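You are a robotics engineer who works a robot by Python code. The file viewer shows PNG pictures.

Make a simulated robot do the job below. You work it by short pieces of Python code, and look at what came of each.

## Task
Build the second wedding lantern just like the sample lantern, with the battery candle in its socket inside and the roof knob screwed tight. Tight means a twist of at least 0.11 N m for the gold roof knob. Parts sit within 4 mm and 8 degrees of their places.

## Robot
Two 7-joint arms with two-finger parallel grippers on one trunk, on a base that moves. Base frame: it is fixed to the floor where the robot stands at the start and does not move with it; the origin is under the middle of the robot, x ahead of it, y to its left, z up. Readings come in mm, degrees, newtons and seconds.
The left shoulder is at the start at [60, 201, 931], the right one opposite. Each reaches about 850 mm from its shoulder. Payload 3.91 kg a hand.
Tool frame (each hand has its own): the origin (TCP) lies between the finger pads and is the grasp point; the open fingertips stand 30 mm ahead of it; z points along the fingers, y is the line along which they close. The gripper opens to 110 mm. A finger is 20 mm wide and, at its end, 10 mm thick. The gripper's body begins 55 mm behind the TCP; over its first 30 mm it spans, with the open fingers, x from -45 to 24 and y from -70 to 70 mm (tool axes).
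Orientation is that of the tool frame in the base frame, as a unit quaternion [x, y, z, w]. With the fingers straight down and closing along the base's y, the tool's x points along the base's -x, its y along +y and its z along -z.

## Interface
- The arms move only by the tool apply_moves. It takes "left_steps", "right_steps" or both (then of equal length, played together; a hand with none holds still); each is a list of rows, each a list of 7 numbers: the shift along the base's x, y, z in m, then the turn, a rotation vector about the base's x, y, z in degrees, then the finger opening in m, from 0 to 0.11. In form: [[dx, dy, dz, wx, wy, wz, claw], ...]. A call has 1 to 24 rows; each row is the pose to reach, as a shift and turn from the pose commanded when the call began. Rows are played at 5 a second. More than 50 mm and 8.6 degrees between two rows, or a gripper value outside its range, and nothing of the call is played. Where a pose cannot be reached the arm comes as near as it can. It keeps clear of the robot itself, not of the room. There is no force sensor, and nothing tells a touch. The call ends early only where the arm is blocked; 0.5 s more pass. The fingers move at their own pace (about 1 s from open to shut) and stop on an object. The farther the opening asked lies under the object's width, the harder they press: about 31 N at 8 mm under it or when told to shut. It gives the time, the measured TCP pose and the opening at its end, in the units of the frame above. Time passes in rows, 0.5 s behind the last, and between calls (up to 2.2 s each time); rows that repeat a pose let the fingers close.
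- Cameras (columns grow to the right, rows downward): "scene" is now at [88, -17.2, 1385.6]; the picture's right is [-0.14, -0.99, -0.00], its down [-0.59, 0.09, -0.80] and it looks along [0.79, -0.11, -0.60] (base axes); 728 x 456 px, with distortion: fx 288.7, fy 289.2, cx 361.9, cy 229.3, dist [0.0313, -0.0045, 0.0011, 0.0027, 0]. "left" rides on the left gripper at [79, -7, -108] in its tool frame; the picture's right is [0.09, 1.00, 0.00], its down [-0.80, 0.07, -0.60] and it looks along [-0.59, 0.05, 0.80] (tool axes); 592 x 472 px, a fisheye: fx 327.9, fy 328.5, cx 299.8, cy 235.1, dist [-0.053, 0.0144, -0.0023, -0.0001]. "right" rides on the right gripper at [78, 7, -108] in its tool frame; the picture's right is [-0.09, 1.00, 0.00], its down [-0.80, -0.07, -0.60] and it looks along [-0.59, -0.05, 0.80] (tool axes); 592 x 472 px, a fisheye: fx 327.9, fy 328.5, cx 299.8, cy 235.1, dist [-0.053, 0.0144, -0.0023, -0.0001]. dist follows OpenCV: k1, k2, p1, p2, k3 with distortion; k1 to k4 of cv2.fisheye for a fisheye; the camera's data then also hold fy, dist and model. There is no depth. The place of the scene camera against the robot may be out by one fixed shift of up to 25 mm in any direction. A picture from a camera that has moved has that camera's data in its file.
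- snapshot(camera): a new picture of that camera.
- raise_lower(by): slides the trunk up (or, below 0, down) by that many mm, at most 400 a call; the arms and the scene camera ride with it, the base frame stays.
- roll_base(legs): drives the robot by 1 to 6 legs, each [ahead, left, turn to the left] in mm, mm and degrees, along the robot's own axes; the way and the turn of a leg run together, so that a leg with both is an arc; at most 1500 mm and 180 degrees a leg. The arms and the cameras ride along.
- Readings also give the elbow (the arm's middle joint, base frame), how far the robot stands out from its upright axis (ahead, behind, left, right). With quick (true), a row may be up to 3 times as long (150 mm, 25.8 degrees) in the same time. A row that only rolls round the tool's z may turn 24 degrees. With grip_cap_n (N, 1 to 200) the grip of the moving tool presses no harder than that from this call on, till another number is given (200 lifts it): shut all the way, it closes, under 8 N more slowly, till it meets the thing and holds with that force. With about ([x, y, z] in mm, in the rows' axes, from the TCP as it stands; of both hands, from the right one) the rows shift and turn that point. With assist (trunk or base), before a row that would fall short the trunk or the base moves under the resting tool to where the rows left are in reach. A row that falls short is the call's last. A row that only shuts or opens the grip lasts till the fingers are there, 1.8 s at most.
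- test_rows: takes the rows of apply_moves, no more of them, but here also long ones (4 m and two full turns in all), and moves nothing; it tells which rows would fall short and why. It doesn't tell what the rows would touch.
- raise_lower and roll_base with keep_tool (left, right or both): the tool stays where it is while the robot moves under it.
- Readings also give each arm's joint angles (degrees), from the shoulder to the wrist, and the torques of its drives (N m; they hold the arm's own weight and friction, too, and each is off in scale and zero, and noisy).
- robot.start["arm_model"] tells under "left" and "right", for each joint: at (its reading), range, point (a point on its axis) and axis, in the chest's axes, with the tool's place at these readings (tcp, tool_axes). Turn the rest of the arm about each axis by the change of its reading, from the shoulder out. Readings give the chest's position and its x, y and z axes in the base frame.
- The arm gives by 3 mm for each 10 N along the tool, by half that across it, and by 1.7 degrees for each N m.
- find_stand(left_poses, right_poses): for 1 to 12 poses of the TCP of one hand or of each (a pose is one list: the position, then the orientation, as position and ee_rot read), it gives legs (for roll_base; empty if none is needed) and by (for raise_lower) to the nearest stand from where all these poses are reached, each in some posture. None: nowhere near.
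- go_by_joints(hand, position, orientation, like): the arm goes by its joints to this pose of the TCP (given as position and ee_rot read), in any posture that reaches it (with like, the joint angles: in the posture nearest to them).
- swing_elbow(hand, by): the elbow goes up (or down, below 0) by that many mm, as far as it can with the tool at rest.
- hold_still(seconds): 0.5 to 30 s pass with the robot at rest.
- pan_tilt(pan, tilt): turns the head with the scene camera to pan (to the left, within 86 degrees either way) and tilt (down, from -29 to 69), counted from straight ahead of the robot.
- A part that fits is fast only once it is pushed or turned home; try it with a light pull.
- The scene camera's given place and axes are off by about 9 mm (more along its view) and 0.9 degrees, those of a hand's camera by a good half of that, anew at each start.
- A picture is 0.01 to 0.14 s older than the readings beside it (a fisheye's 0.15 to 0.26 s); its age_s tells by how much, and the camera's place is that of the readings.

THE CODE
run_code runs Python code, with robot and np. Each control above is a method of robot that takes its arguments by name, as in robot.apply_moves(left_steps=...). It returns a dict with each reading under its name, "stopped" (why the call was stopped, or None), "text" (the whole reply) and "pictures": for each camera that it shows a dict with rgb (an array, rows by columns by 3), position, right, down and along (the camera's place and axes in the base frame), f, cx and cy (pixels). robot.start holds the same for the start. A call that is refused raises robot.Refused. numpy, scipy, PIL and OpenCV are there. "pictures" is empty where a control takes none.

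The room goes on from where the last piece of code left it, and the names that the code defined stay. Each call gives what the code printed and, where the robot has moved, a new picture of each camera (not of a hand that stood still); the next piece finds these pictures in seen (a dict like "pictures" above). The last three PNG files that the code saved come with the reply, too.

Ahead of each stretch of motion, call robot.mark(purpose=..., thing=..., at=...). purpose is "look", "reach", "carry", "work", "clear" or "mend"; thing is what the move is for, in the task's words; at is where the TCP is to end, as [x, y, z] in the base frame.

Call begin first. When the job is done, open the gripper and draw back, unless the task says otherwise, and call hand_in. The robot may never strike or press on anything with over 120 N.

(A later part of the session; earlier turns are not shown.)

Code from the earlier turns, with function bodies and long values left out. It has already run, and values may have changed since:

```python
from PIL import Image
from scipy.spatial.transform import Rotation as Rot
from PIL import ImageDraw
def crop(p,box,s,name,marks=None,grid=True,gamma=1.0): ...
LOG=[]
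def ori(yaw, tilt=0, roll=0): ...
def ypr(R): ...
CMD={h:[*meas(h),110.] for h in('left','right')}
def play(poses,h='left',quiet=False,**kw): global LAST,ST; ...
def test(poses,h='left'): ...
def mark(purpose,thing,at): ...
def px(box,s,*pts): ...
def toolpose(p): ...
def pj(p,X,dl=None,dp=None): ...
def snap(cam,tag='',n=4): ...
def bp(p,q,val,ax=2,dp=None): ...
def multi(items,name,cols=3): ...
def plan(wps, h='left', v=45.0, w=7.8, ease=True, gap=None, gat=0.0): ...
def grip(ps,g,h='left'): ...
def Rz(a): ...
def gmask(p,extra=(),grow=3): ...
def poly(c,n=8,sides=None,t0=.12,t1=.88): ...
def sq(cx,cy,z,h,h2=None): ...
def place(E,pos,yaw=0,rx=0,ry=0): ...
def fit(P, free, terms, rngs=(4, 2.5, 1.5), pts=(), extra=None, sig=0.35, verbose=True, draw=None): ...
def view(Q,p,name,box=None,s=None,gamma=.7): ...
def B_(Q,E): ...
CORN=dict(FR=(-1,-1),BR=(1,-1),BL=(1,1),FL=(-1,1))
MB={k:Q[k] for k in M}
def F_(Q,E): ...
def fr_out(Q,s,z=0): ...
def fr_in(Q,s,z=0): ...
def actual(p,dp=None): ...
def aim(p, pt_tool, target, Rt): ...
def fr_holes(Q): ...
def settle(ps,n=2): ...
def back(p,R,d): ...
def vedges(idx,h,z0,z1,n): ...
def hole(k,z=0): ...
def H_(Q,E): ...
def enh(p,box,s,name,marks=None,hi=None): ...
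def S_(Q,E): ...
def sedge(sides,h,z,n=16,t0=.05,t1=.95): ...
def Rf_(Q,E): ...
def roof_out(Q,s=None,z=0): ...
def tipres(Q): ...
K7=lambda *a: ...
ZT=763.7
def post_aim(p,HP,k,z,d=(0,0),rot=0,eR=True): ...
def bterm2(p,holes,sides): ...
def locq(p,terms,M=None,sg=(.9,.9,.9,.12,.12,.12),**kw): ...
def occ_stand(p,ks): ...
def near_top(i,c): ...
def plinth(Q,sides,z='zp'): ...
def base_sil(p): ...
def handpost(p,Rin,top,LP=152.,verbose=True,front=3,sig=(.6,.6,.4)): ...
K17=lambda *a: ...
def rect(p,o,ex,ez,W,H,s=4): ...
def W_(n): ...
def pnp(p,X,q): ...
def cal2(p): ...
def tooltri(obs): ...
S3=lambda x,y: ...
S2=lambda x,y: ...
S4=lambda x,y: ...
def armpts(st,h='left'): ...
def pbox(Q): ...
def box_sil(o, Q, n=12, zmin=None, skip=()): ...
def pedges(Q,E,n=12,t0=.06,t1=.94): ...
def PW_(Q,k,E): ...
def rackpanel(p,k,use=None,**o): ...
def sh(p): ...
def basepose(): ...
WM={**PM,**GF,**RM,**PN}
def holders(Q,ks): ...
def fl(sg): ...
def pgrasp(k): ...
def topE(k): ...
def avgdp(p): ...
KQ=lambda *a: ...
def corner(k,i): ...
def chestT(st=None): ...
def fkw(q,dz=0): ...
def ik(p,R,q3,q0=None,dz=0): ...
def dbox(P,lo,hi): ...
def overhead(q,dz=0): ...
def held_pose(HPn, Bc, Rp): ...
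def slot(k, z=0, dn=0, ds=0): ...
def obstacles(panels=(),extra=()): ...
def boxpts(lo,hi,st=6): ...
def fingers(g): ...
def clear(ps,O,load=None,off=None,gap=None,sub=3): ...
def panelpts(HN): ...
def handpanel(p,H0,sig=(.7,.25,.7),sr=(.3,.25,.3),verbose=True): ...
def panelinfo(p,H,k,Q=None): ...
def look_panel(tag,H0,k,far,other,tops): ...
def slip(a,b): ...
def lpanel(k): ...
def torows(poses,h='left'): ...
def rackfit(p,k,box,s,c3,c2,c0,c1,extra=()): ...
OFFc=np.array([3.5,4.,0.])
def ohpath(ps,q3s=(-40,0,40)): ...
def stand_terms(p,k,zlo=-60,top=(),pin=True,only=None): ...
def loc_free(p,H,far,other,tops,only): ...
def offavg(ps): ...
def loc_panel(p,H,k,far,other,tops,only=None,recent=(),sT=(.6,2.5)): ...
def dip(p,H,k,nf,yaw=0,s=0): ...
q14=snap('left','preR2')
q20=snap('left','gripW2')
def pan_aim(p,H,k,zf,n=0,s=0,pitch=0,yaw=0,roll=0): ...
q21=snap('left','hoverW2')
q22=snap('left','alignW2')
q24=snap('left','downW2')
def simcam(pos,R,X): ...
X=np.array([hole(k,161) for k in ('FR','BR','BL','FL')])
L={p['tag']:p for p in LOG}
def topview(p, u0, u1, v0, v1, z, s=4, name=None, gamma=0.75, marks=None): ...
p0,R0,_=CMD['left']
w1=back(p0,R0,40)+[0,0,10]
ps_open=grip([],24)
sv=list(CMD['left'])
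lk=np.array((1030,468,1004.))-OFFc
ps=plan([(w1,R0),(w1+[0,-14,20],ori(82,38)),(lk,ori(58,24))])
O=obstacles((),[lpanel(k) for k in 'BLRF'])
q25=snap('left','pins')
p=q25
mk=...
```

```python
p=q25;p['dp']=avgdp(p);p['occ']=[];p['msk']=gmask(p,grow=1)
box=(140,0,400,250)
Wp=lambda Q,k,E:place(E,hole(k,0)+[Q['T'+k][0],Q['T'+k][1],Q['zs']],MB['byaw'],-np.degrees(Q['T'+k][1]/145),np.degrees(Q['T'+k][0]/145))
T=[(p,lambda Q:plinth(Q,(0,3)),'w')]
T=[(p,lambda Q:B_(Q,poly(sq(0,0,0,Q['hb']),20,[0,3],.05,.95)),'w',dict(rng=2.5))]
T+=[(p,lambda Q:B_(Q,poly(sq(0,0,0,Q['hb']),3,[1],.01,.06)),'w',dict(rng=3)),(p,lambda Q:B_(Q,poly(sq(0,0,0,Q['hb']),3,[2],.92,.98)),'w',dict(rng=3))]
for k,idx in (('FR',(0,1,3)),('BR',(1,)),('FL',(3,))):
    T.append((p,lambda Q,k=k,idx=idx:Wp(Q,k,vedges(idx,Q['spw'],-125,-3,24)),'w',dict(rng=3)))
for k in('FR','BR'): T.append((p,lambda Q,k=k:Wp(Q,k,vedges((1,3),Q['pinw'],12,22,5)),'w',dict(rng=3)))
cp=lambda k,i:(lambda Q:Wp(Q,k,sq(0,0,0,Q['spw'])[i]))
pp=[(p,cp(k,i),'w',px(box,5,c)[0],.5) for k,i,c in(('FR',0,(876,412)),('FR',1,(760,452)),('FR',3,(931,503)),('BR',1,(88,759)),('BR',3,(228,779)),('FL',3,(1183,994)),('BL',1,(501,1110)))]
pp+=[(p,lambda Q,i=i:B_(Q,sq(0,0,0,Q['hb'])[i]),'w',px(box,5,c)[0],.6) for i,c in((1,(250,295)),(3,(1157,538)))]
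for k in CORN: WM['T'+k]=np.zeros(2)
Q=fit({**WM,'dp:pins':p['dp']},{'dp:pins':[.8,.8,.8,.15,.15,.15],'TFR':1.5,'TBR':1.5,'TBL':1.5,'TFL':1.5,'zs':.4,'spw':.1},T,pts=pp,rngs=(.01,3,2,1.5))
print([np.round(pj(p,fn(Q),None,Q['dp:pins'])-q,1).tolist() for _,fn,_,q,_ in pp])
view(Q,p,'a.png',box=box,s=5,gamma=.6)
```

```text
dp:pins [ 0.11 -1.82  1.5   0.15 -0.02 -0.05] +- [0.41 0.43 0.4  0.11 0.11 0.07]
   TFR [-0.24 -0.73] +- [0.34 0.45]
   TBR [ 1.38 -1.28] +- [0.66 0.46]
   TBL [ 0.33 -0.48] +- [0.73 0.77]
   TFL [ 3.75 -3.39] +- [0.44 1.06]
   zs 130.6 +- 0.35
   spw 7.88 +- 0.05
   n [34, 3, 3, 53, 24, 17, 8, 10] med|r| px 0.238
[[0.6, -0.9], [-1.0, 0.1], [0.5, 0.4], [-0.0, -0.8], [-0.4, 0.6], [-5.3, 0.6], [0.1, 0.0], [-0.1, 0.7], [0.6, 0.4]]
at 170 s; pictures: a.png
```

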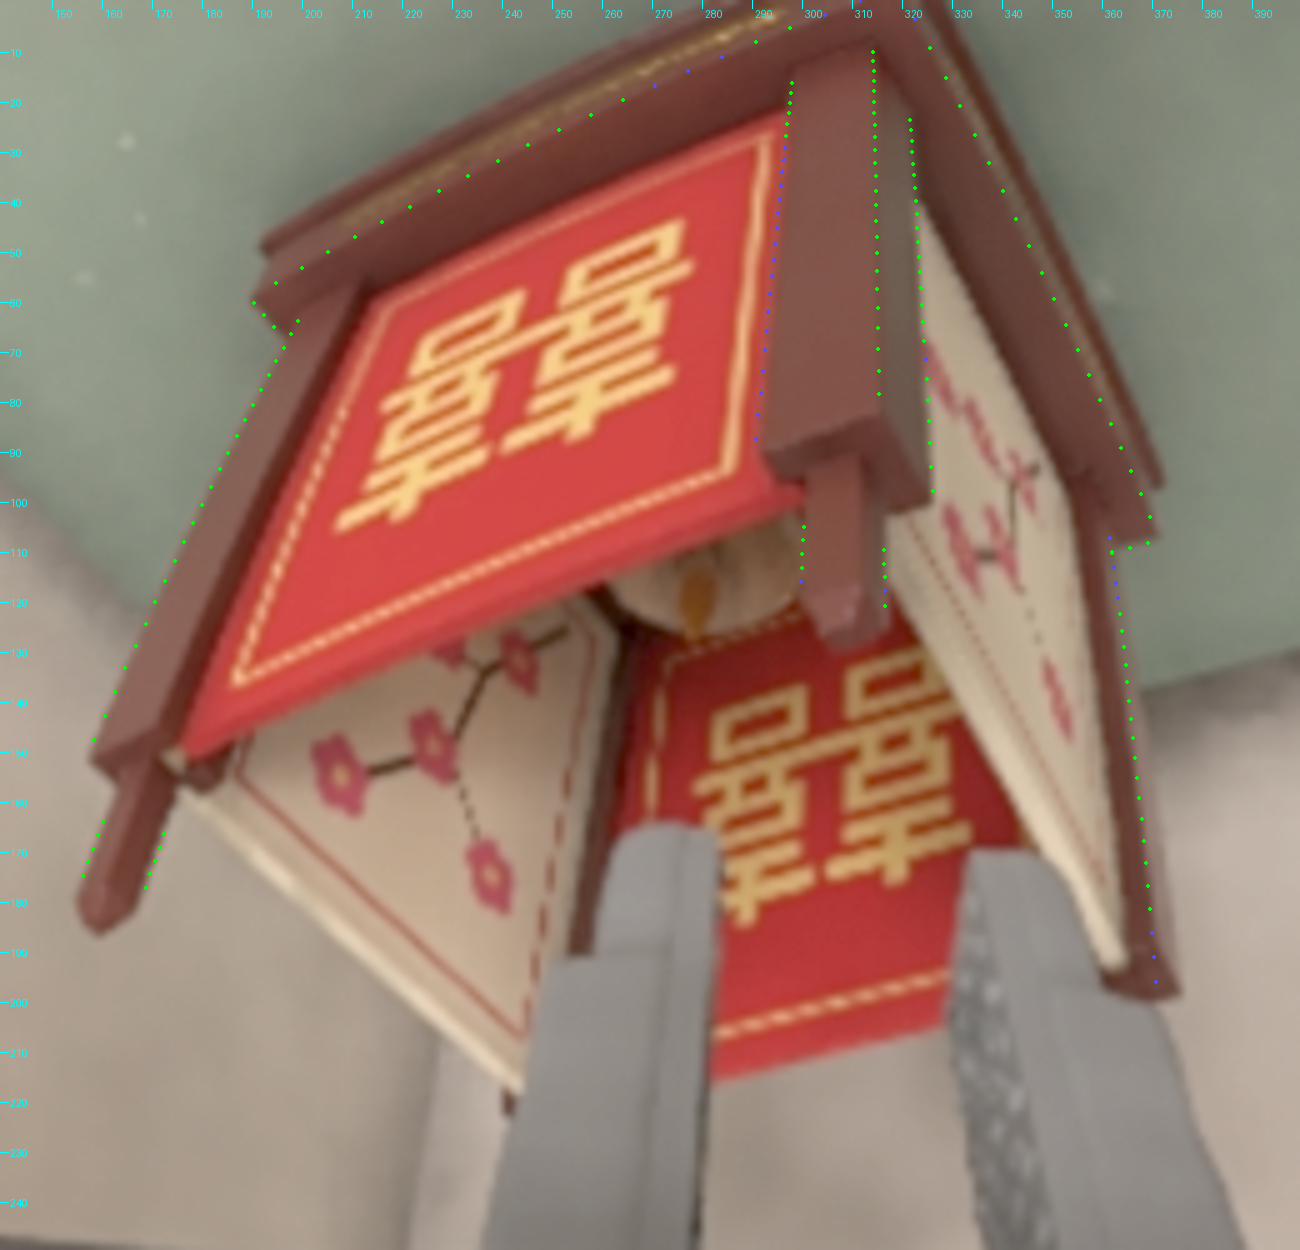

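```python
T2=[t for i,t in enumerate(T) if i!=5]
Q=fit({**WM,'dp:pins':p['dp']},{'dp:pins':[.8,.8,.8,.15,.15,.15],'TFR':1.5,'TBR':1.5,'TBL':1.5,'TFL':1.5,'zs':.4,'spw':.1},T2,pts=pp,rngs=(.01,3,2,1.5),verbose=False)
T3=T2+[(p,lambda Q:Wp(Q,'FL',vedges((0,3),Q['spw'],-100,-3,24)),'w',dict(rng=1.2))]
Q=fit({**WM,'dp:pins':Q['dp:pins'],**{'T'+k:Q['T'+k] for k in CORN}},{'dp:pins':[.8,.8,.8,.15,.15,.15],'TFR':1.5,'TBR':1.5,'TBL':1.5,'TFL':1.5,'zs':.4,'spw':.1},T3,pts=pp,rngs=(1.5,1.5))
print([np.round(pj(p,fn(Q),None,Q['dp:pins'])-q,1).tolist() for _,fn,_,q,_ in pp])
p['dp']=Q['dp:pins'];print(actual(p)[0]-p['cmd'][0])
for k in CORN: WM['T'+k]=Q['T'+k]
for k,c in(('FR',(840,632)),('BR',(100,920))):
    for z in(159,160,161): print(k,z,bp(p,px(box,5,c),792+z,dp=p['dp'])-hole(k,z))
```

```text
dp:pins [ 0.2  -2.18  1.46  0.26 -0.01 -0.11] +- [0.41 0.42 0.38 0.11 0.11 0.06]
   TFR [-0.23 -0.86] +- [0.34 0.46]
   TBR [ 1.32 -1.74] +- [0.66 0.45]
   TBL [ 0.58 -0.86] +- [0.72 0.76]
   TFL [-0.32 -2.08] +- [0.33 0.81]
   zs 130.71 +- 0.34
   spw 7.83 +- 0.04
   n [31, 3, 3, 63, 24, 9, 10, 48] med|r| px 0.211
[[0.7, -0.6], [-0.8, 0.4], [0.5, 0.6], [-0.0, -0.8], [-0.5, 0.5], [-0.0, 0.0], [0.1, -0.0], [-0.0, 0.8], [0.7, 0.2]]
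[3.07 1.88 0.49]
FR 159 [[ 0.03 -1.22  0.01]]
FR 160 [[-0.37 -2.02  0.01]]
FR 161 [[-0.76 -2.81  0.01]]
BR 159 [[ 2.26 -1.68  0.01]]
BR 160 [[ 1.   -2.46  0.01]]
BR 161 [[-0.26 -3.23  0.01]]
at 170 s; pictures: none, as the robot has not moved
```

```python
fg=F_(WM,np.array([0,-56.5,0.]));fg[2]=ZT+1+30;print(fg)
pre=fg+[0,0,48]-np.array([2,4.5,0])
ps=plan([((985,350,1010),ori(45,18)),((870,60,950),ori(10,5)),(pre+[0,12,25],ori(.3,0)),(pre,ori(.3,0))],gap=58,gat=.2)
O=obstacles((),[lpanel(k) for k in 'BLRF']+[((920,-160,760),(1010,125,850))])
clear(ps,O);ohpath(ps,(0,));r=test(ps+[(fg,ori(.3,0),58)])
if 'every row' in r['text']:
    mark('reach','top frame',fg);play(settle(ps));q26=snap('left','preFrame')
```

```text
[ 819.84 -118.58  794.7 ]
clearance {'hand': (71.6, 'row', 16, 'obst', 29), 'fingers': (20.6, 'row', 0, 'obst', 1)}
overhead [91]
18 rows: every row is in reach
t=174.6 tcp [ 821.26 -118.37  843.8 ] ypr [ 0.68 -0.2  -0.16] gap 57.6 | meas-cmd [3.42 4.71 1.1 ] [-0.16  0.2   0.38]
   q [38.4, 49.0, 49.2, 101.2, -65.0, 64.1, 97.9] tq [-4.64, -14.46, 6.15, -1.57, 0.0, -0.06, 0.06] elbow [ 852.17  160.84 1183.6 ] chest z 1029.7 stopped None
at 175 s; pictures: scene, left
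```

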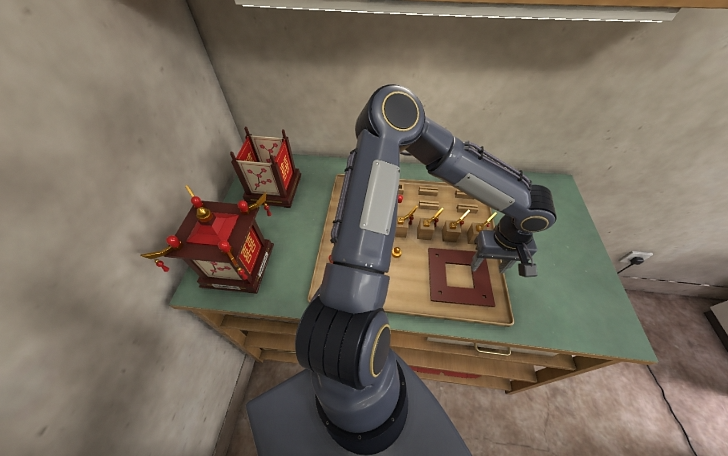

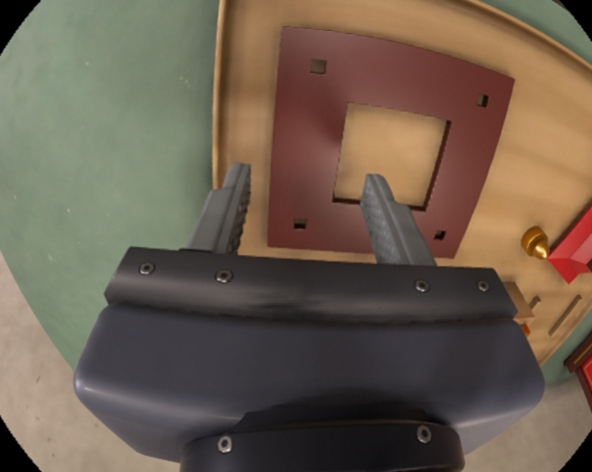

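```python
p=q26;p['dp']=avgdp(p)
T=[(p,lambda Q:fr_out(Q,[0,1,2,3]),'w'),(p,lambda Q:fr_in(Q,[0,1,2,3]),'w'),(p,fr_holes,'w',dict(rng=2))]
Q=fit(WM,{'f':[3,3,3],'fyaw':1},T[:2],rngs=(5,3,1.5))
Q=fit(Q,{'f':[3,3,3],'fyaw':1,'fh':.2,'fp':.1,'fi':.2},T,rngs=(2,1.5))
view(Q,p,'a.png');print(actual(p)[0]-p['cmd'][0])
```

```text
f [819.2  -61.66 770.88] +- [0.07 0.06 0.12]
   fyaw 0.4 +- 0.06
   n [50, 25] med|r| px 0.194
   f [819.18 -61.72 770.91] +- [0.06 0.05 0.12]
   fyaw 0.34 +- 0.04
   fh 4.3 +- 0.05
   fp 55.02 +- 0.05
   fi 34.95 +- 0.07
   n [50, 25, 48] med|r| px 0.225
[2.89 4.69 0.81]
at 175 s; pictures: a.png
```

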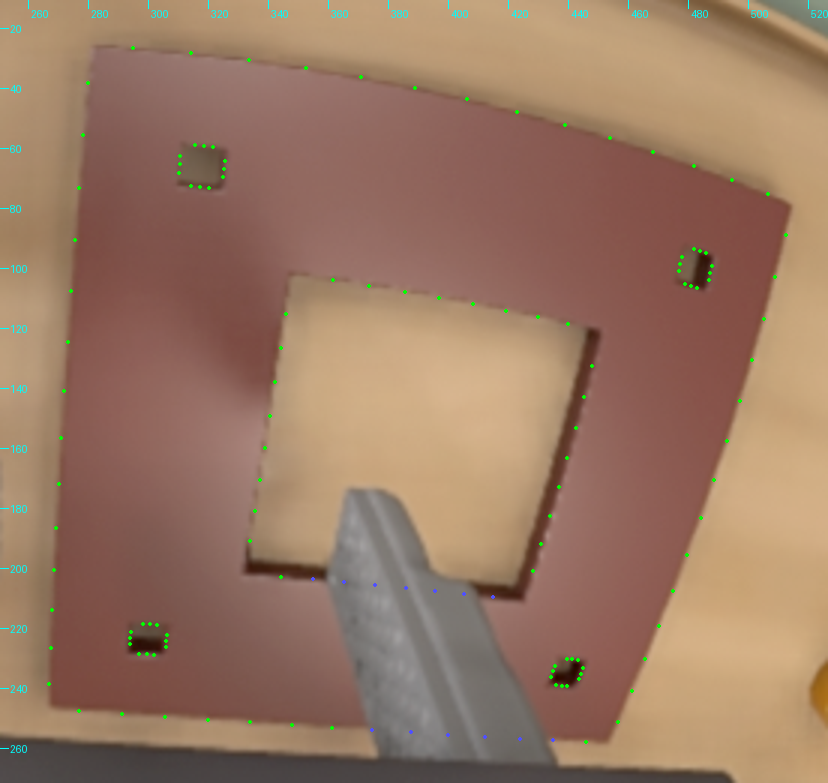

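```python
for k in('f','fyaw','fh','fp','fi'): WM[k]=Q[k]
fg=F_(WM,np.array([0,-56.5,-6.3+.7+30]));Rg=ori(WM['fyaw'],0)
g,Rgc=aim(q26,np.zeros(3),fg,Rg);print(g,ypr(Rgc))
mark('reach','top frame',fg)
ps=plan([(g,Rgc)],v=22)
play(grip(ps,0),grip_cap_n=40)
q27=snap('left','gripFrame')
```

```text
[ 816.63 -122.91  794.5 ] [-0.01  0.17  0.13]
t=176.9 tcp [ 819.27 -117.21  795.7 ] ypr [ 0.32 -0.02  0.11] gap 42.2 | meas-cmd [2.64 5.69 1.2 ] [-0.02  0.2   0.33]
   q [37.8, 54.2, 44.6, 101.2, -70.7, 59.6, 100.4] tq [-4.45, -13.31, 4.99, -0.98, 0.25, 0.34, 0.01] elbow [ 865.76  148.37 1158.6 ] chest z 1029.9 stopped None
at 177 s; pictures: scene, left
```

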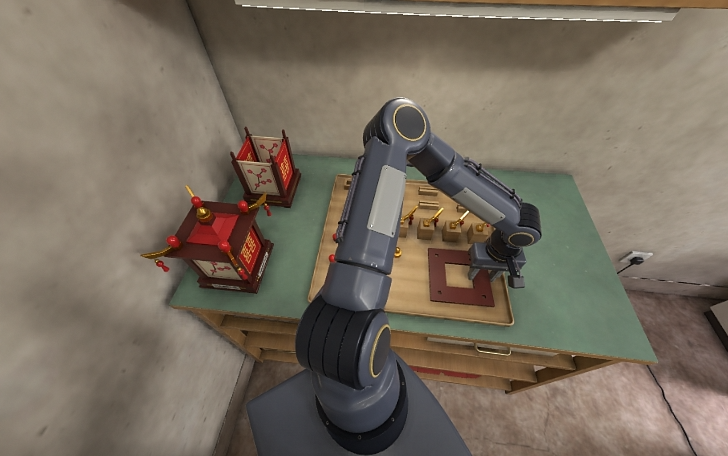

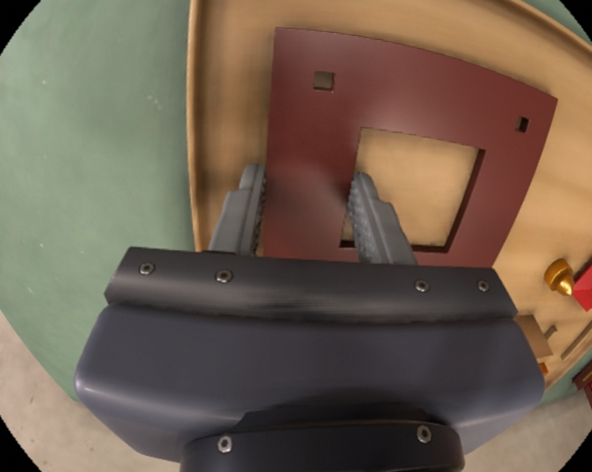

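```python
HF0=dict(Rin=ori(0,0).inv(),ht=np.array([0,56.5,23.]),hr=np.zeros(3),fo=78.,fi=34.97,fh=4.3,fp=55.02)
def handframe(p,H0=HF0,verbose=True):
    p['occ']=[];p['msk']=gmask(p,grow=2)
    T=[(p,lambda Q:H_(Q,poly(sq(0,0,0,Q['fo']),14,[0,2,3],.03,.97)),'t'),(p,lambda Q:H_(Q,poly(sq(0,0,0,Q['fi']),8,[0,1,2,3])),'t'),
       (p,lambda Q:H_(Q,np.concatenate([poly(sq(a*Q['fp'],b*Q['fp'],0,Q['fh']),3,t0=.3,t1=.7) for a,b in CORN.values()],1)),'t',dict(rng=2))]
    Q=fit(H0,{'ht':[3,3,3],'hr':[2,2,2]},T[:2],rngs=(5,3,1.5),verbose=False)
    return fit(Q,{'ht':[3,3,3],'hr':[2,2,2]},T,rngs=(2,1.5),verbose=verbose)
HF=handframe(q27)
g,Rgc,_=CMD['left']
mark('carry','top frame',B_(MB,np.array([0,-56.5,131+30.])))
play([(g+[0,0,6],Rgc,0.),(g+[0,0,22],Rgc,0.),(g+[1,2,36],Rgc,0.),(g+[1,2,36],Rgc,0.)])
q28=snap('left','liftFrame');HF=handframe(q28,HF);view(HF,q28,'a.png')
```

```text
ht [-0.03 56.69 24.62] +- [0.05 0.06 0.18]
   hr [-0.2  -0.19 -0.08] +- [0.15 0.13 0.04]
   n [32, 22, 23] med|r| px 0.158
t=177.9 tcp [ 820.21 -117.1   830.8 ] ypr [ 0.43 -0.14  0.09] gap 42.2 | meas-cmd [2.58 3.81 0.3 ] [-0.05  0.31  0.44]
   q [37.9, 49.6, 47.1, 101.7, -65.9, 62.2, 98.2] tq [-4.48, -15.09, 5.89, -1.7, 0.09, 0.1, -0.01] elbow [ 858.29  160.1  1187.  ] chest z 1029.8 stopped None
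   ht [-0.04 56.68 24.65] +- [0.04 0.07 0.18]
   hr [-0.13 -0.13 -0.11] +- [0.14 0.12 0.04]
   n [32, 22, 24] med|r| px 0.188
at 178 s; pictures: scene, left, a.png
```

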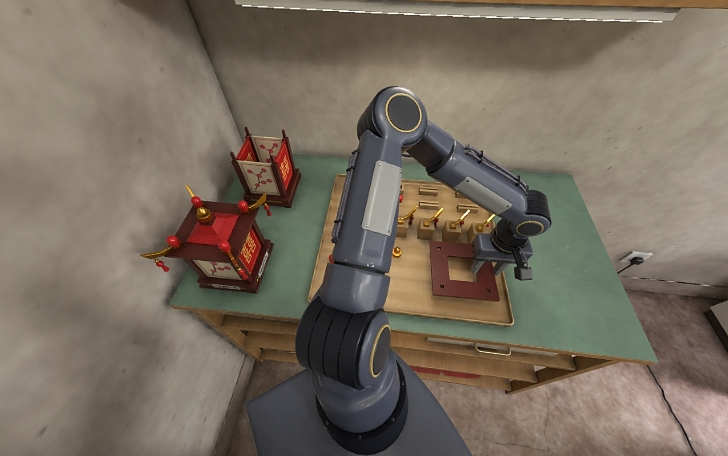

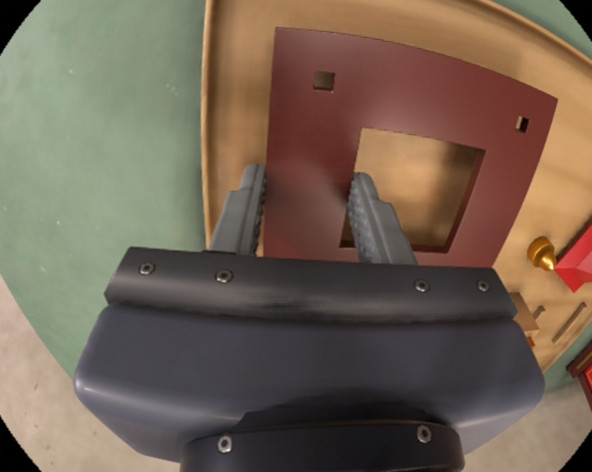

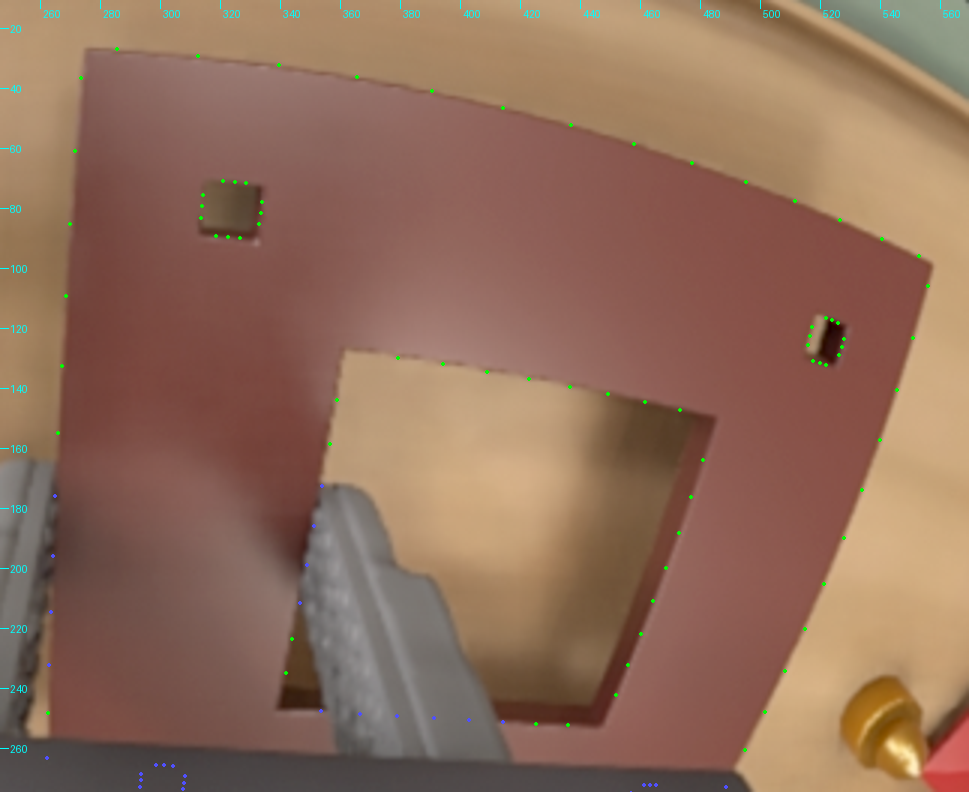

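```python
def fr_pose(H,z,du=0,dv=0,yaw=0):
    # tool pose with the frame's underside z over the post shoulders
    Rt=Rz(MB['byaw']+yaw)*(H['Rin']*Rot.from_rotvec(np.radians(H['hr']))).inv()
    c=B_(MB,np.array([du,dv,131+z+6.3]));return c-Rt.apply(H['ht']),Rt
OFe=np.array([2.6,3.8,0]);eR=Rot.from_rotvec(np.radians([-.2,.1,.3]))
hp_,hR=fr_pose(HF,33.5);hp_=hp_-OFe;hR=eR.inv()*hR;print(hp_,ypr(hR))
g,Rgc,_=CMD['left']
ps=plan([(g+[6,20,62],Rgc),((945,100,960),Rgc),((1060,320,996),hR),(hp_+[0,-30,6],hR),(hp_,hR)],v=40)
O=obstacles((),[lpanel(k) for k in 'BLRF']+[((925,-160,760),(1010,125,850)),((820,140,760),(920,245,835))])
load=H_(HF,boxpts((-78,-78,-6.3),(78,78,0),6))
clear(ps,O,load,gap=43);ohpath(ps,(0,));r=test(ps)
if 'every row' in r['text']:
    play(settle(ps));q29=snap('left','hoverFrame');HF=handframe(q29,HF)
    q29['dp']=avgdp(q29);print(actual(q29)[0]-q29['cmd'][0])
    crop(q29,(300,60,345,100),20,'a.png',gamma=.6);crop(q29,(500,105,545,145),20,'b.png',gamma=.6)
```

```text
[1081.24  456.02  987.32] [-1.08 -0.03  0.33]
clearance {'hand': (73.3, 'row', 0, 'obst', 29), 'fingers': (39.5, 'row', 19, 'obst', 27), 'load': (2.4, 'row', 19, 'obst', 1)}
overhead [60]
20 rows: every row is in reach
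t=183.2 tcp [1083.5   461.19  988.1 ] ypr [-0.74 -0.33  0.39] gap 42.2 | meas-cmd [2.26 5.17 0.78] [0.07 0.3  0.34]
   q [102.3, 42.6, 61.1, 42.0, -48.0, 91.2, -10.2] tq [0.0, -19.38, 3.86, -3.72, -0.08, 0.04, 0.04] elbow [ 774.22  406.73 1188.2 ] chest z 1030.8 stopped None
   ht [-0.19 56.84 25.51] +- [0.04 0.07 0.19]
   hr [ 0.35 -0.02 -0.06] +- [0.14 0.14 0.05]
   n [32, 21, 23] med|r| px 0.14
[2.02 5.28 0.82]
at 183 s; pictures: scene, left, a.png, b.png
```

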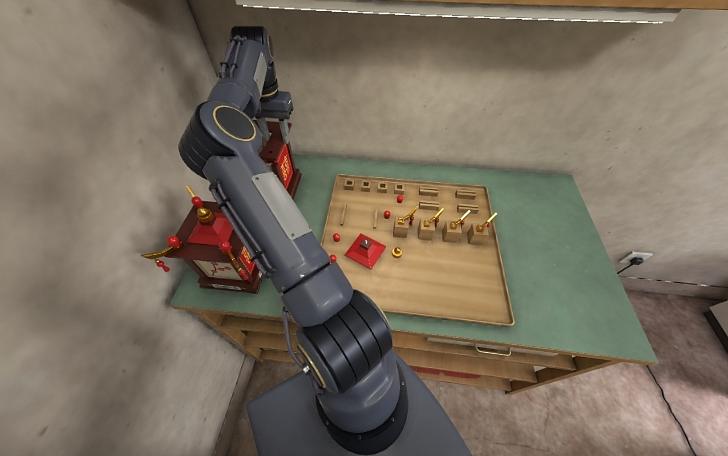

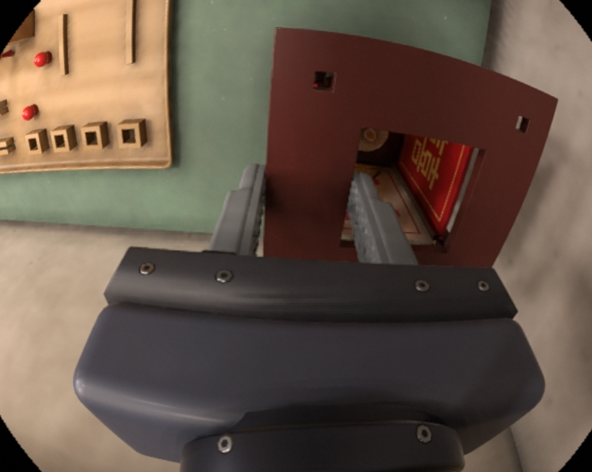

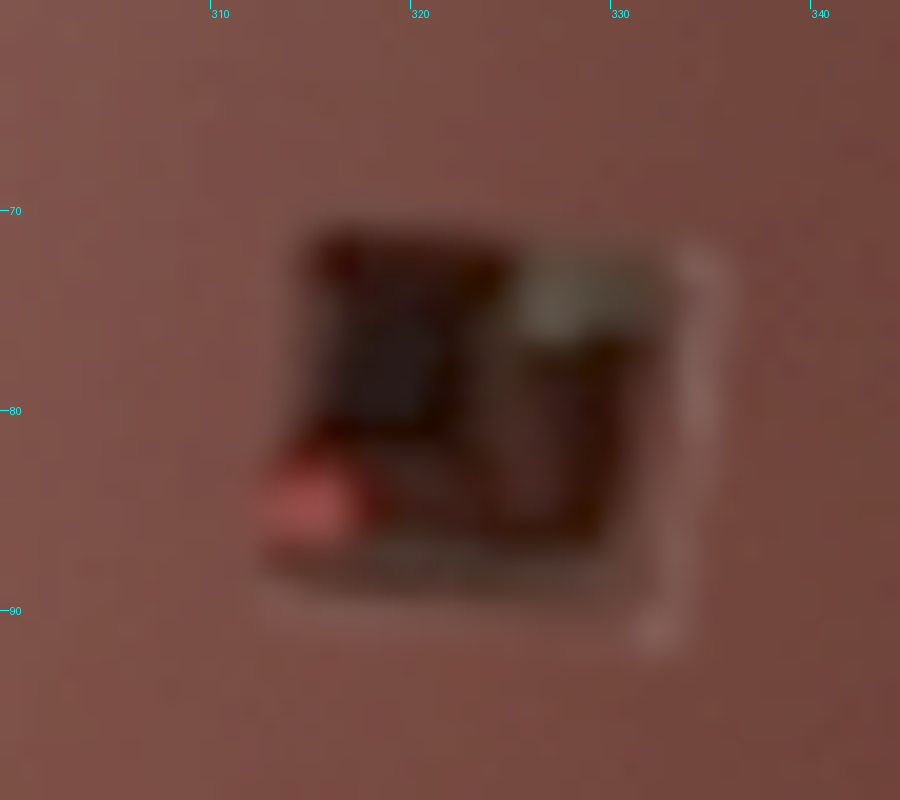

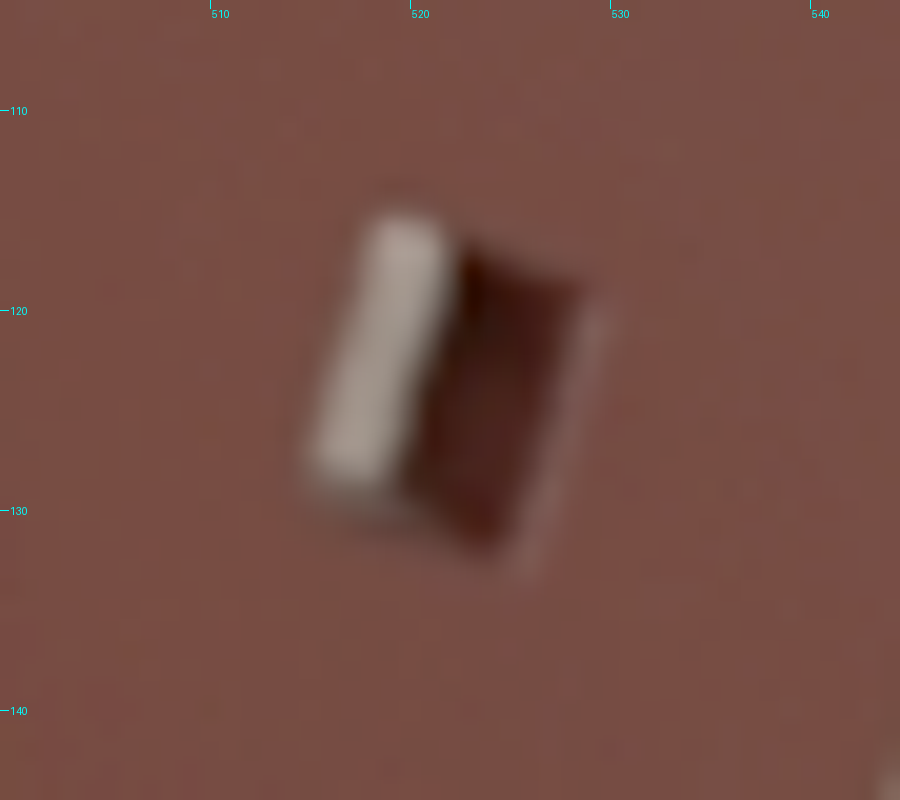

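```python
p=q29
def frinfo(p,H):
    t,R=actual(p)
    for k,(a,b) in CORN.items():
        c=t+R.apply(H_(H,np.array([a*55,b*55,-6.3])));print(k,'hole-nominal',(c-hole(k,131)).round(2),end=' | ')
    print()
frinfo(p,HF)
print('pin tip px',pj(p,hole('FR',160),None,p['dp']),'bp',bp(p,[(318.6,77.2)],952.,dp=p['dp'])-hole('FR',160))
mk=np.r_[pj(p,place(sq(0,0,29,2),hole('FR',131),MB['byaw']),None,p['dp']),pj(p,place(sq(0,0,24,3.4),hole('FR',131),MB['byaw']),None,p['dp'])]
enh(p,(308,64,340,96),24,'a.png',marks=mk)
enh(p,(335,115,500,260),7,'b.png',marks=pj(p,np.r_[B_(MB,np.array([[0,0,72],[0,0,56]])),place(sq(0,0,0,7.85),hole('BL',131),MB['byaw']),B_(MB,np.array([[x,53.3,129] for x in range(-45,50,10)]))],None,p['dp']))
```

```text
FR hole-nominal [-0.53  1.74 33.38] | BR hole-nominal [-0.53  1.99 32.66] | BL hole-nominal [-0.78  1.98 34.17] | FL hole-nominal [-0.78  1.73 34.89] | 
pin tip px [318.06  77.67] bp [[-0.26  0.23  0.01]]
at 183 s; pictures: a.png, b.png
```

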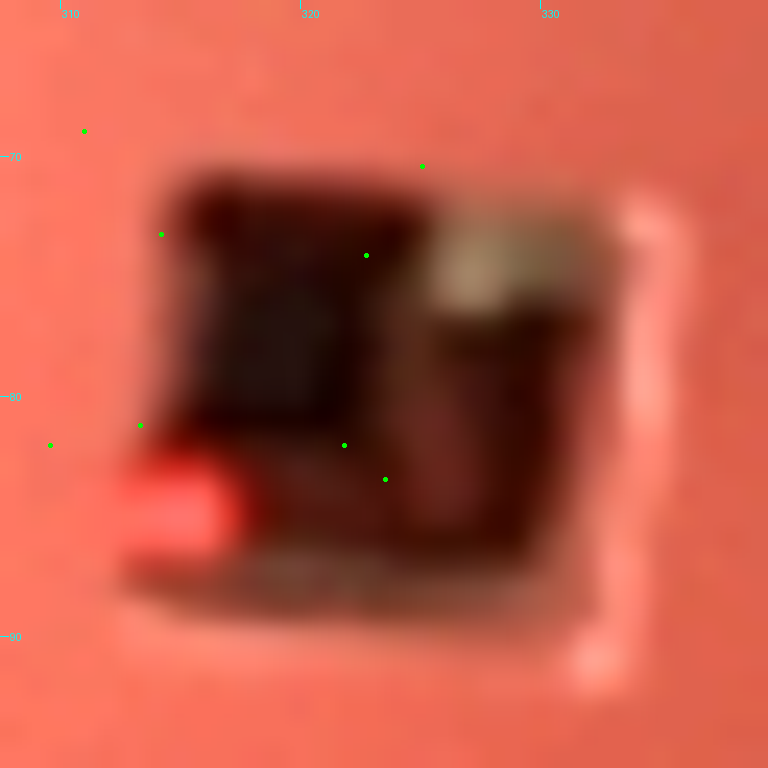

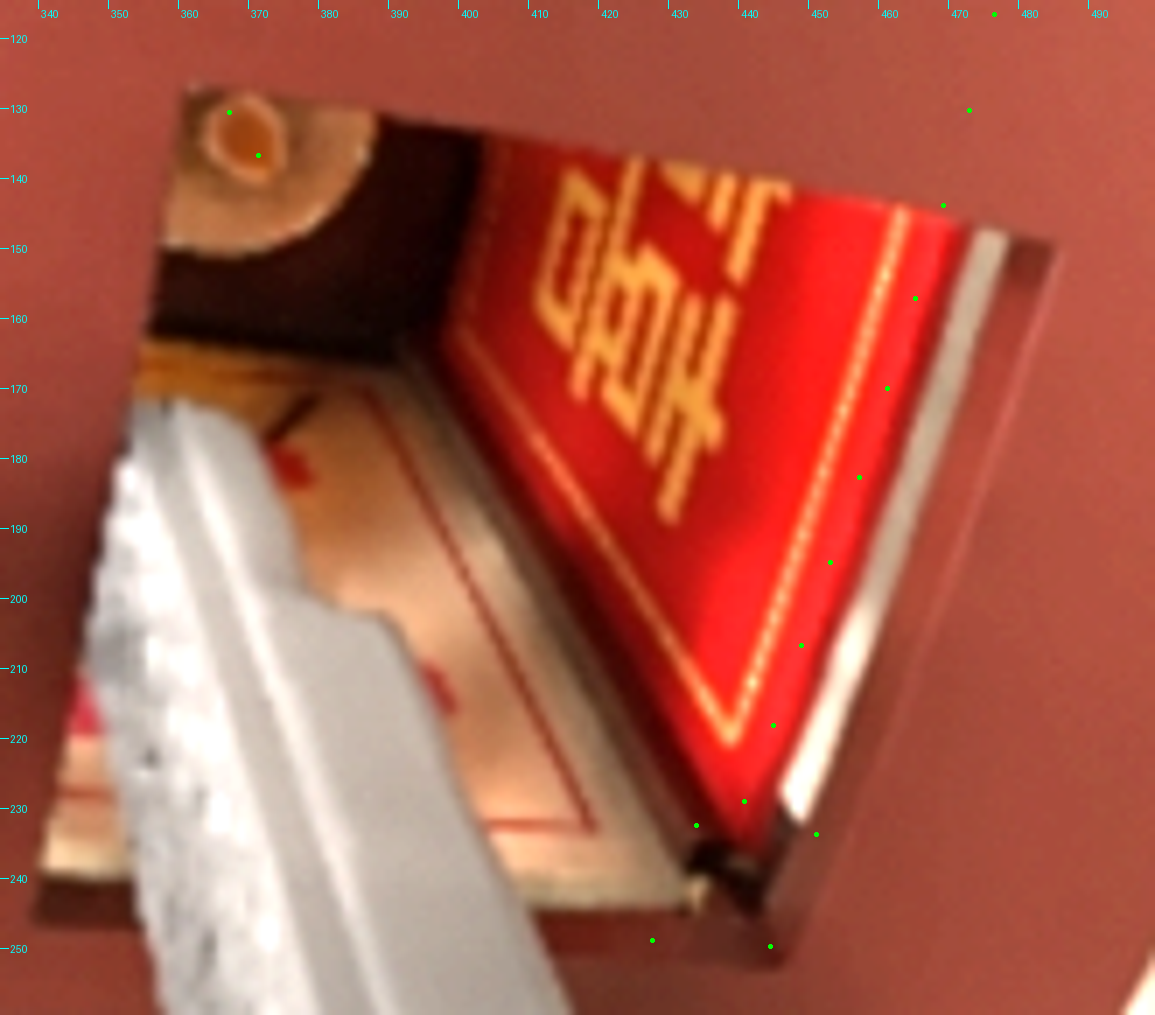

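```python
HF['hr']=np.array([.1,-.08,-.08]);HF['ht']=np.array([-.12,56.76,25.05])
def fr_aim(p,H,z,du=0,dv=0,yaw=0):
    Rt=Rz(MB['byaw']+yaw)*(H['Rin']*Rot.from_rotvec(np.radians(H['hr']))).inv()
    return aim(p,H['ht'],B_(MB,np.array([du,dv,131+z+6.3])),Rt)
ps=[(*fr_aim(q29,HF,z,.2,.2),0.) for z in (32.5,31,28.5,26,23,21,21)]
print(ps[0][0]-CMD['left'][0],ypr(ps[0][1]))
play(ps)
q30=snap('left','startFrame');H2=handframe(q30,HF);q30['dp']=avgdp(q30);print(actual(q30)[0]-q30['cmd'][0]);frinfo(q30,H2)
multi([(q30,(300,60,345,100),12),(q30,(500,105,545,145),12)],'a.png',2)
```

```text
[ 0.65 -1.26 -1.2 ] [-1.19  0.28 -0.2 ]
t=184.7 tcp [1084.18  459.3   977.1 ] ypr [-0.74  0.86 -0.15] gap 42.4 | meas-cmd [2.29 4.54 2.48] [ 0.04 -0.58  0.45]
   q [103.3, 42.9, 61.3, 44.0, -47.3, 88.6, -9.6] tq [0.8, -17.27, 3.04, -2.47, -0.05, 0.18, 0.11] elbow [ 772.3   407.04 1187.4 ] chest z 1030.9 stopped None
   ht [-0.01 56.89 25.57] +- [0.05 0.08 0.21]
   hr [ 0.13 -2.94 -0.01] +- [0.15 0.15 0.05]
   n [32, 21, 23] med|r| px 0.171
[1.86 4.28 3.  ]
FR hole-nominal [ 0.89 -0.82 19.09] | BR hole-nominal [ 0.67 -0.53 26.18] | BL hole-nominal [ 0.38 -0.52 26.29] | FL hole-nominal [ 0.6  -0.81 19.2 ] |
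at 185 s; pictures: scene, left, a.png
```

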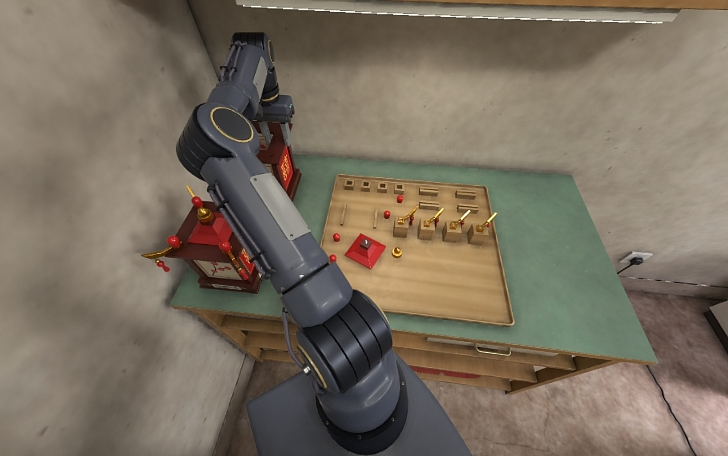

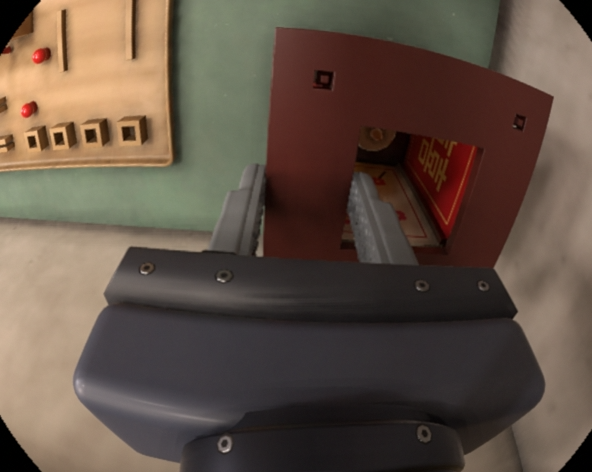

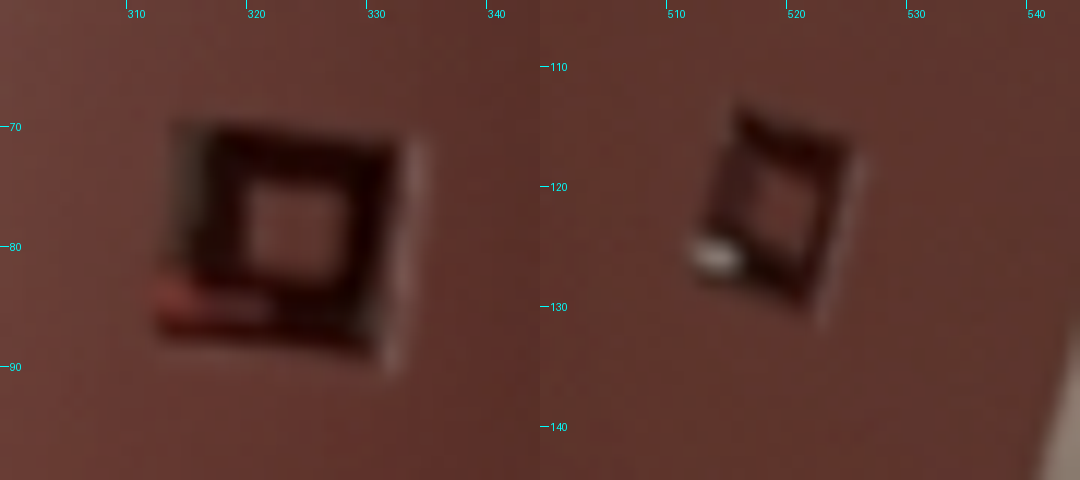

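```python
mark('mend','top frame',fr_aim(q29,HF,18,.2,.2)[0])
ps=[(*fr_aim(q29,HF,z,du,dv),0.) for z,du,dv in ((25.5,.2,.2),(26.5,1.4,0),(26.5,2.3,-.3),(25,2.4,-.3),(22.5,2.3,-.3),(20,1.8,-.2),(20,1.8,-.2))]
play(ps)
q31=snap('left','startFrame2');H2=handframe(q31,H2);q31['dp']=avgdp(q31);print(actual(q31)[0]-q31['cmd'][0]);frinfo(q31,H2)
multi([(q31,(300,60,345,100),12),(q31,(500,105,545,145),12)],'a.png',2)
```

```text
t=186.3 tcp [1085.35  459.63  972.7 ] ypr [-0.63 -0.    0.  ] gap 42.3 | meas-cmd [ 1.87  5.3  -0.92] [0.21 0.28 0.56]
   q [102.4, 43.5, 60.6, 43.1, -47.5, 89.2, -9.8] tq [0.0, -19.78, 3.6, -3.95, 0.02, -0.08, 0.04] elbow [ 777.1   414.86 1186.9 ] chest z 1030.8 stopped None
   ht [ 0.05 56.81 25.45] +- [0.04 0.07 0.19]
   hr [-0.   -4.45 -0.05] +- [0.16 0.15 0.05]
   n [32, 20, 24] med|r| px 0.17
[ 2.13  4.86 -0.73]
FR hole-nominal [ 2.43 -0.74 13.91] | BR hole-nominal [ 2.11 -0.41 22.42] | BL hole-nominal [ 1.79 -0.41 22.35] | FL hole-nominal [ 2.12 -0.73 13.84] |
at 186 s; pictures: scene, left, a.png
```

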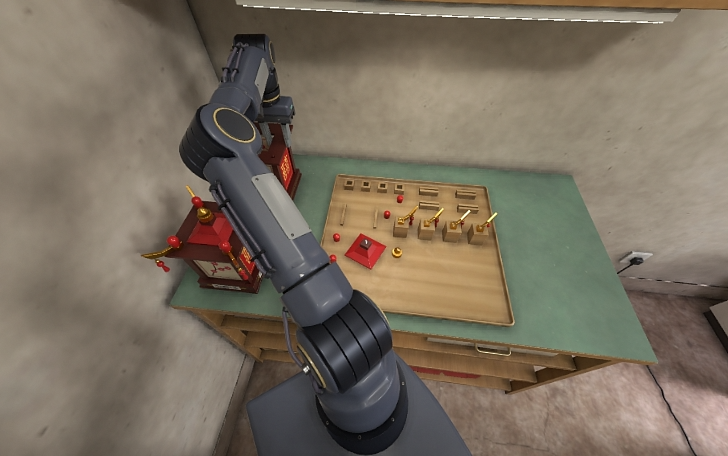

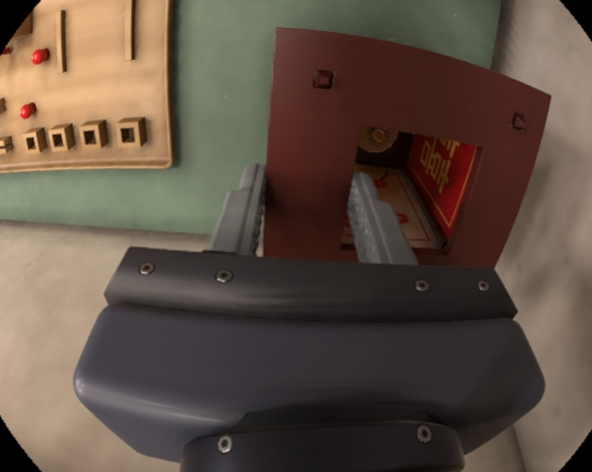

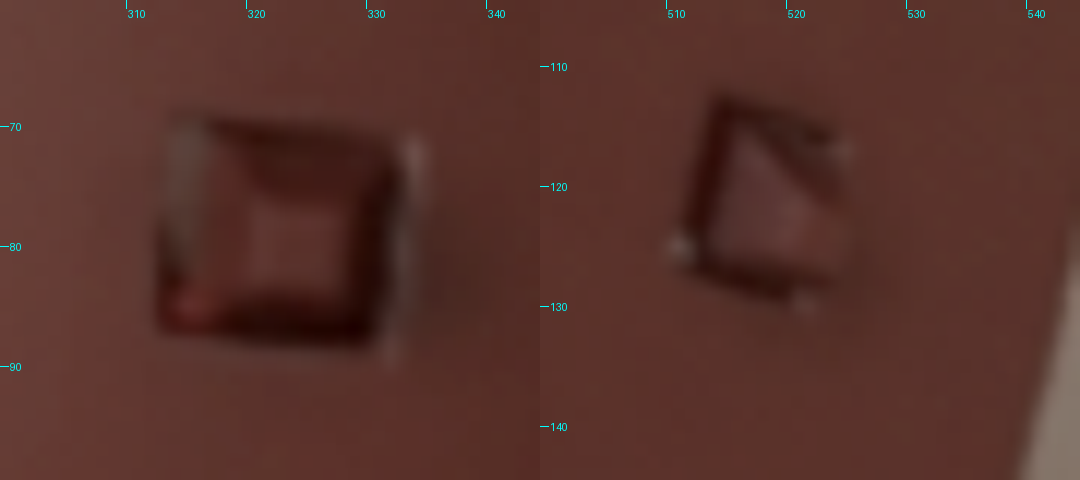

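```python
q31['dp'][:3]=q31['cmd'][0]+np.array([2.1,4.8,0])-toolpose(q31)[0]
def hmix(a): return {**H2,'hr':H2['hr']*a}
mark('carry','top frame',fr_aim(q31,H2,0)[0])
ps=[(*fr_aim(q31,hmix(a),z,du,dv),0.) for z,du,dv,a in ((15.5,1.4,-.3,.5),(12,.8,-.1,1),(7,.5,0,1),(3,.3,0,1),(1,.3,0,1),(1,.3,0,1))]
print([ypr(x[1]).round(1).tolist() for x in ps[:2]])
play(ps)
q32=snap('left','downFrame');H3=handframe(q32,H2);q32['dp']=avgdp(q32);print(actual(q32)[0]-q32['cmd'][0]);frinfo(q32,H3)
```

```text
[[-1.4, -1.9, -0.2], [-1.4, -4.2, -0.2]]
t=187.6 tcp [1085.91  460.56  955.7 ] ypr [-0.98 -4.17 -0.28] gap 42.3 | meas-cmd [1.91 5.66 0.05] [-0.11  0.02  0.38]
   q [98.4, 46.7, 57.8, 38.2, -49.0, 93.2, -11.2] tq [-0.18, -20.81, 3.62, -3.43, 0.01, -0.01, 0.11] elbow [ 794.87  403.62 1166.1 ] chest z 1030.9 stopped None
   ht [ 0.04 56.98 25.49] +- [0.04 0.07 0.18]
   hr [-0.09 -4.53 -0.07] +- [0.17 0.15 0.05]
   n [32, 21, 17] med|r| px 0.119
[2.62 4.72 0.35]
FR hole-nominal [0.98 0.03 1.03] | BR hole-nominal [ 0.97 -0.19  1.71] | BL hole-nominal [ 1.2 -0.2  1. ] | FL hole-nominal [1.2  0.02 0.32] |
at 188 s; pictures: scene, left
```

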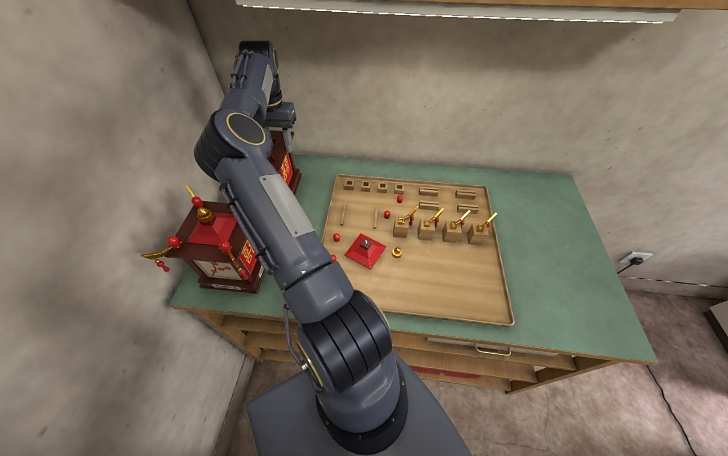

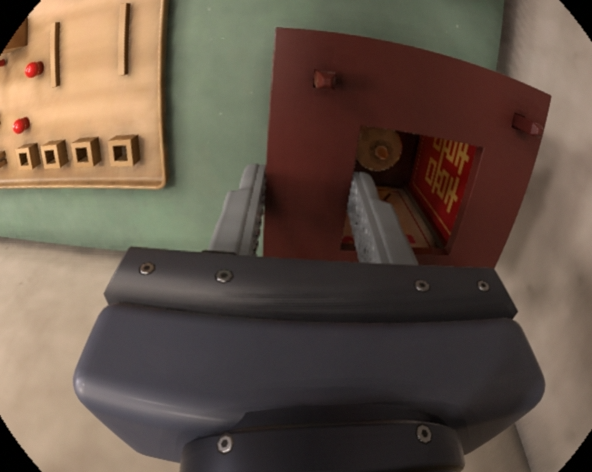

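```python
multi([(q20,(30,0,230,150),5),(q14,(20,0,190,125),5)],'a.png',2)
multi([(q24,(450,185,592,310),6),(q25,(470,0,592,240),4)],'b.png',2)
multi([(q22,(440,60,592,190),6),(q21,(430,50,592,210),5)],'c.png',2)
```

```text
at 188 s; pictures: a.png, b.png, c.png
```

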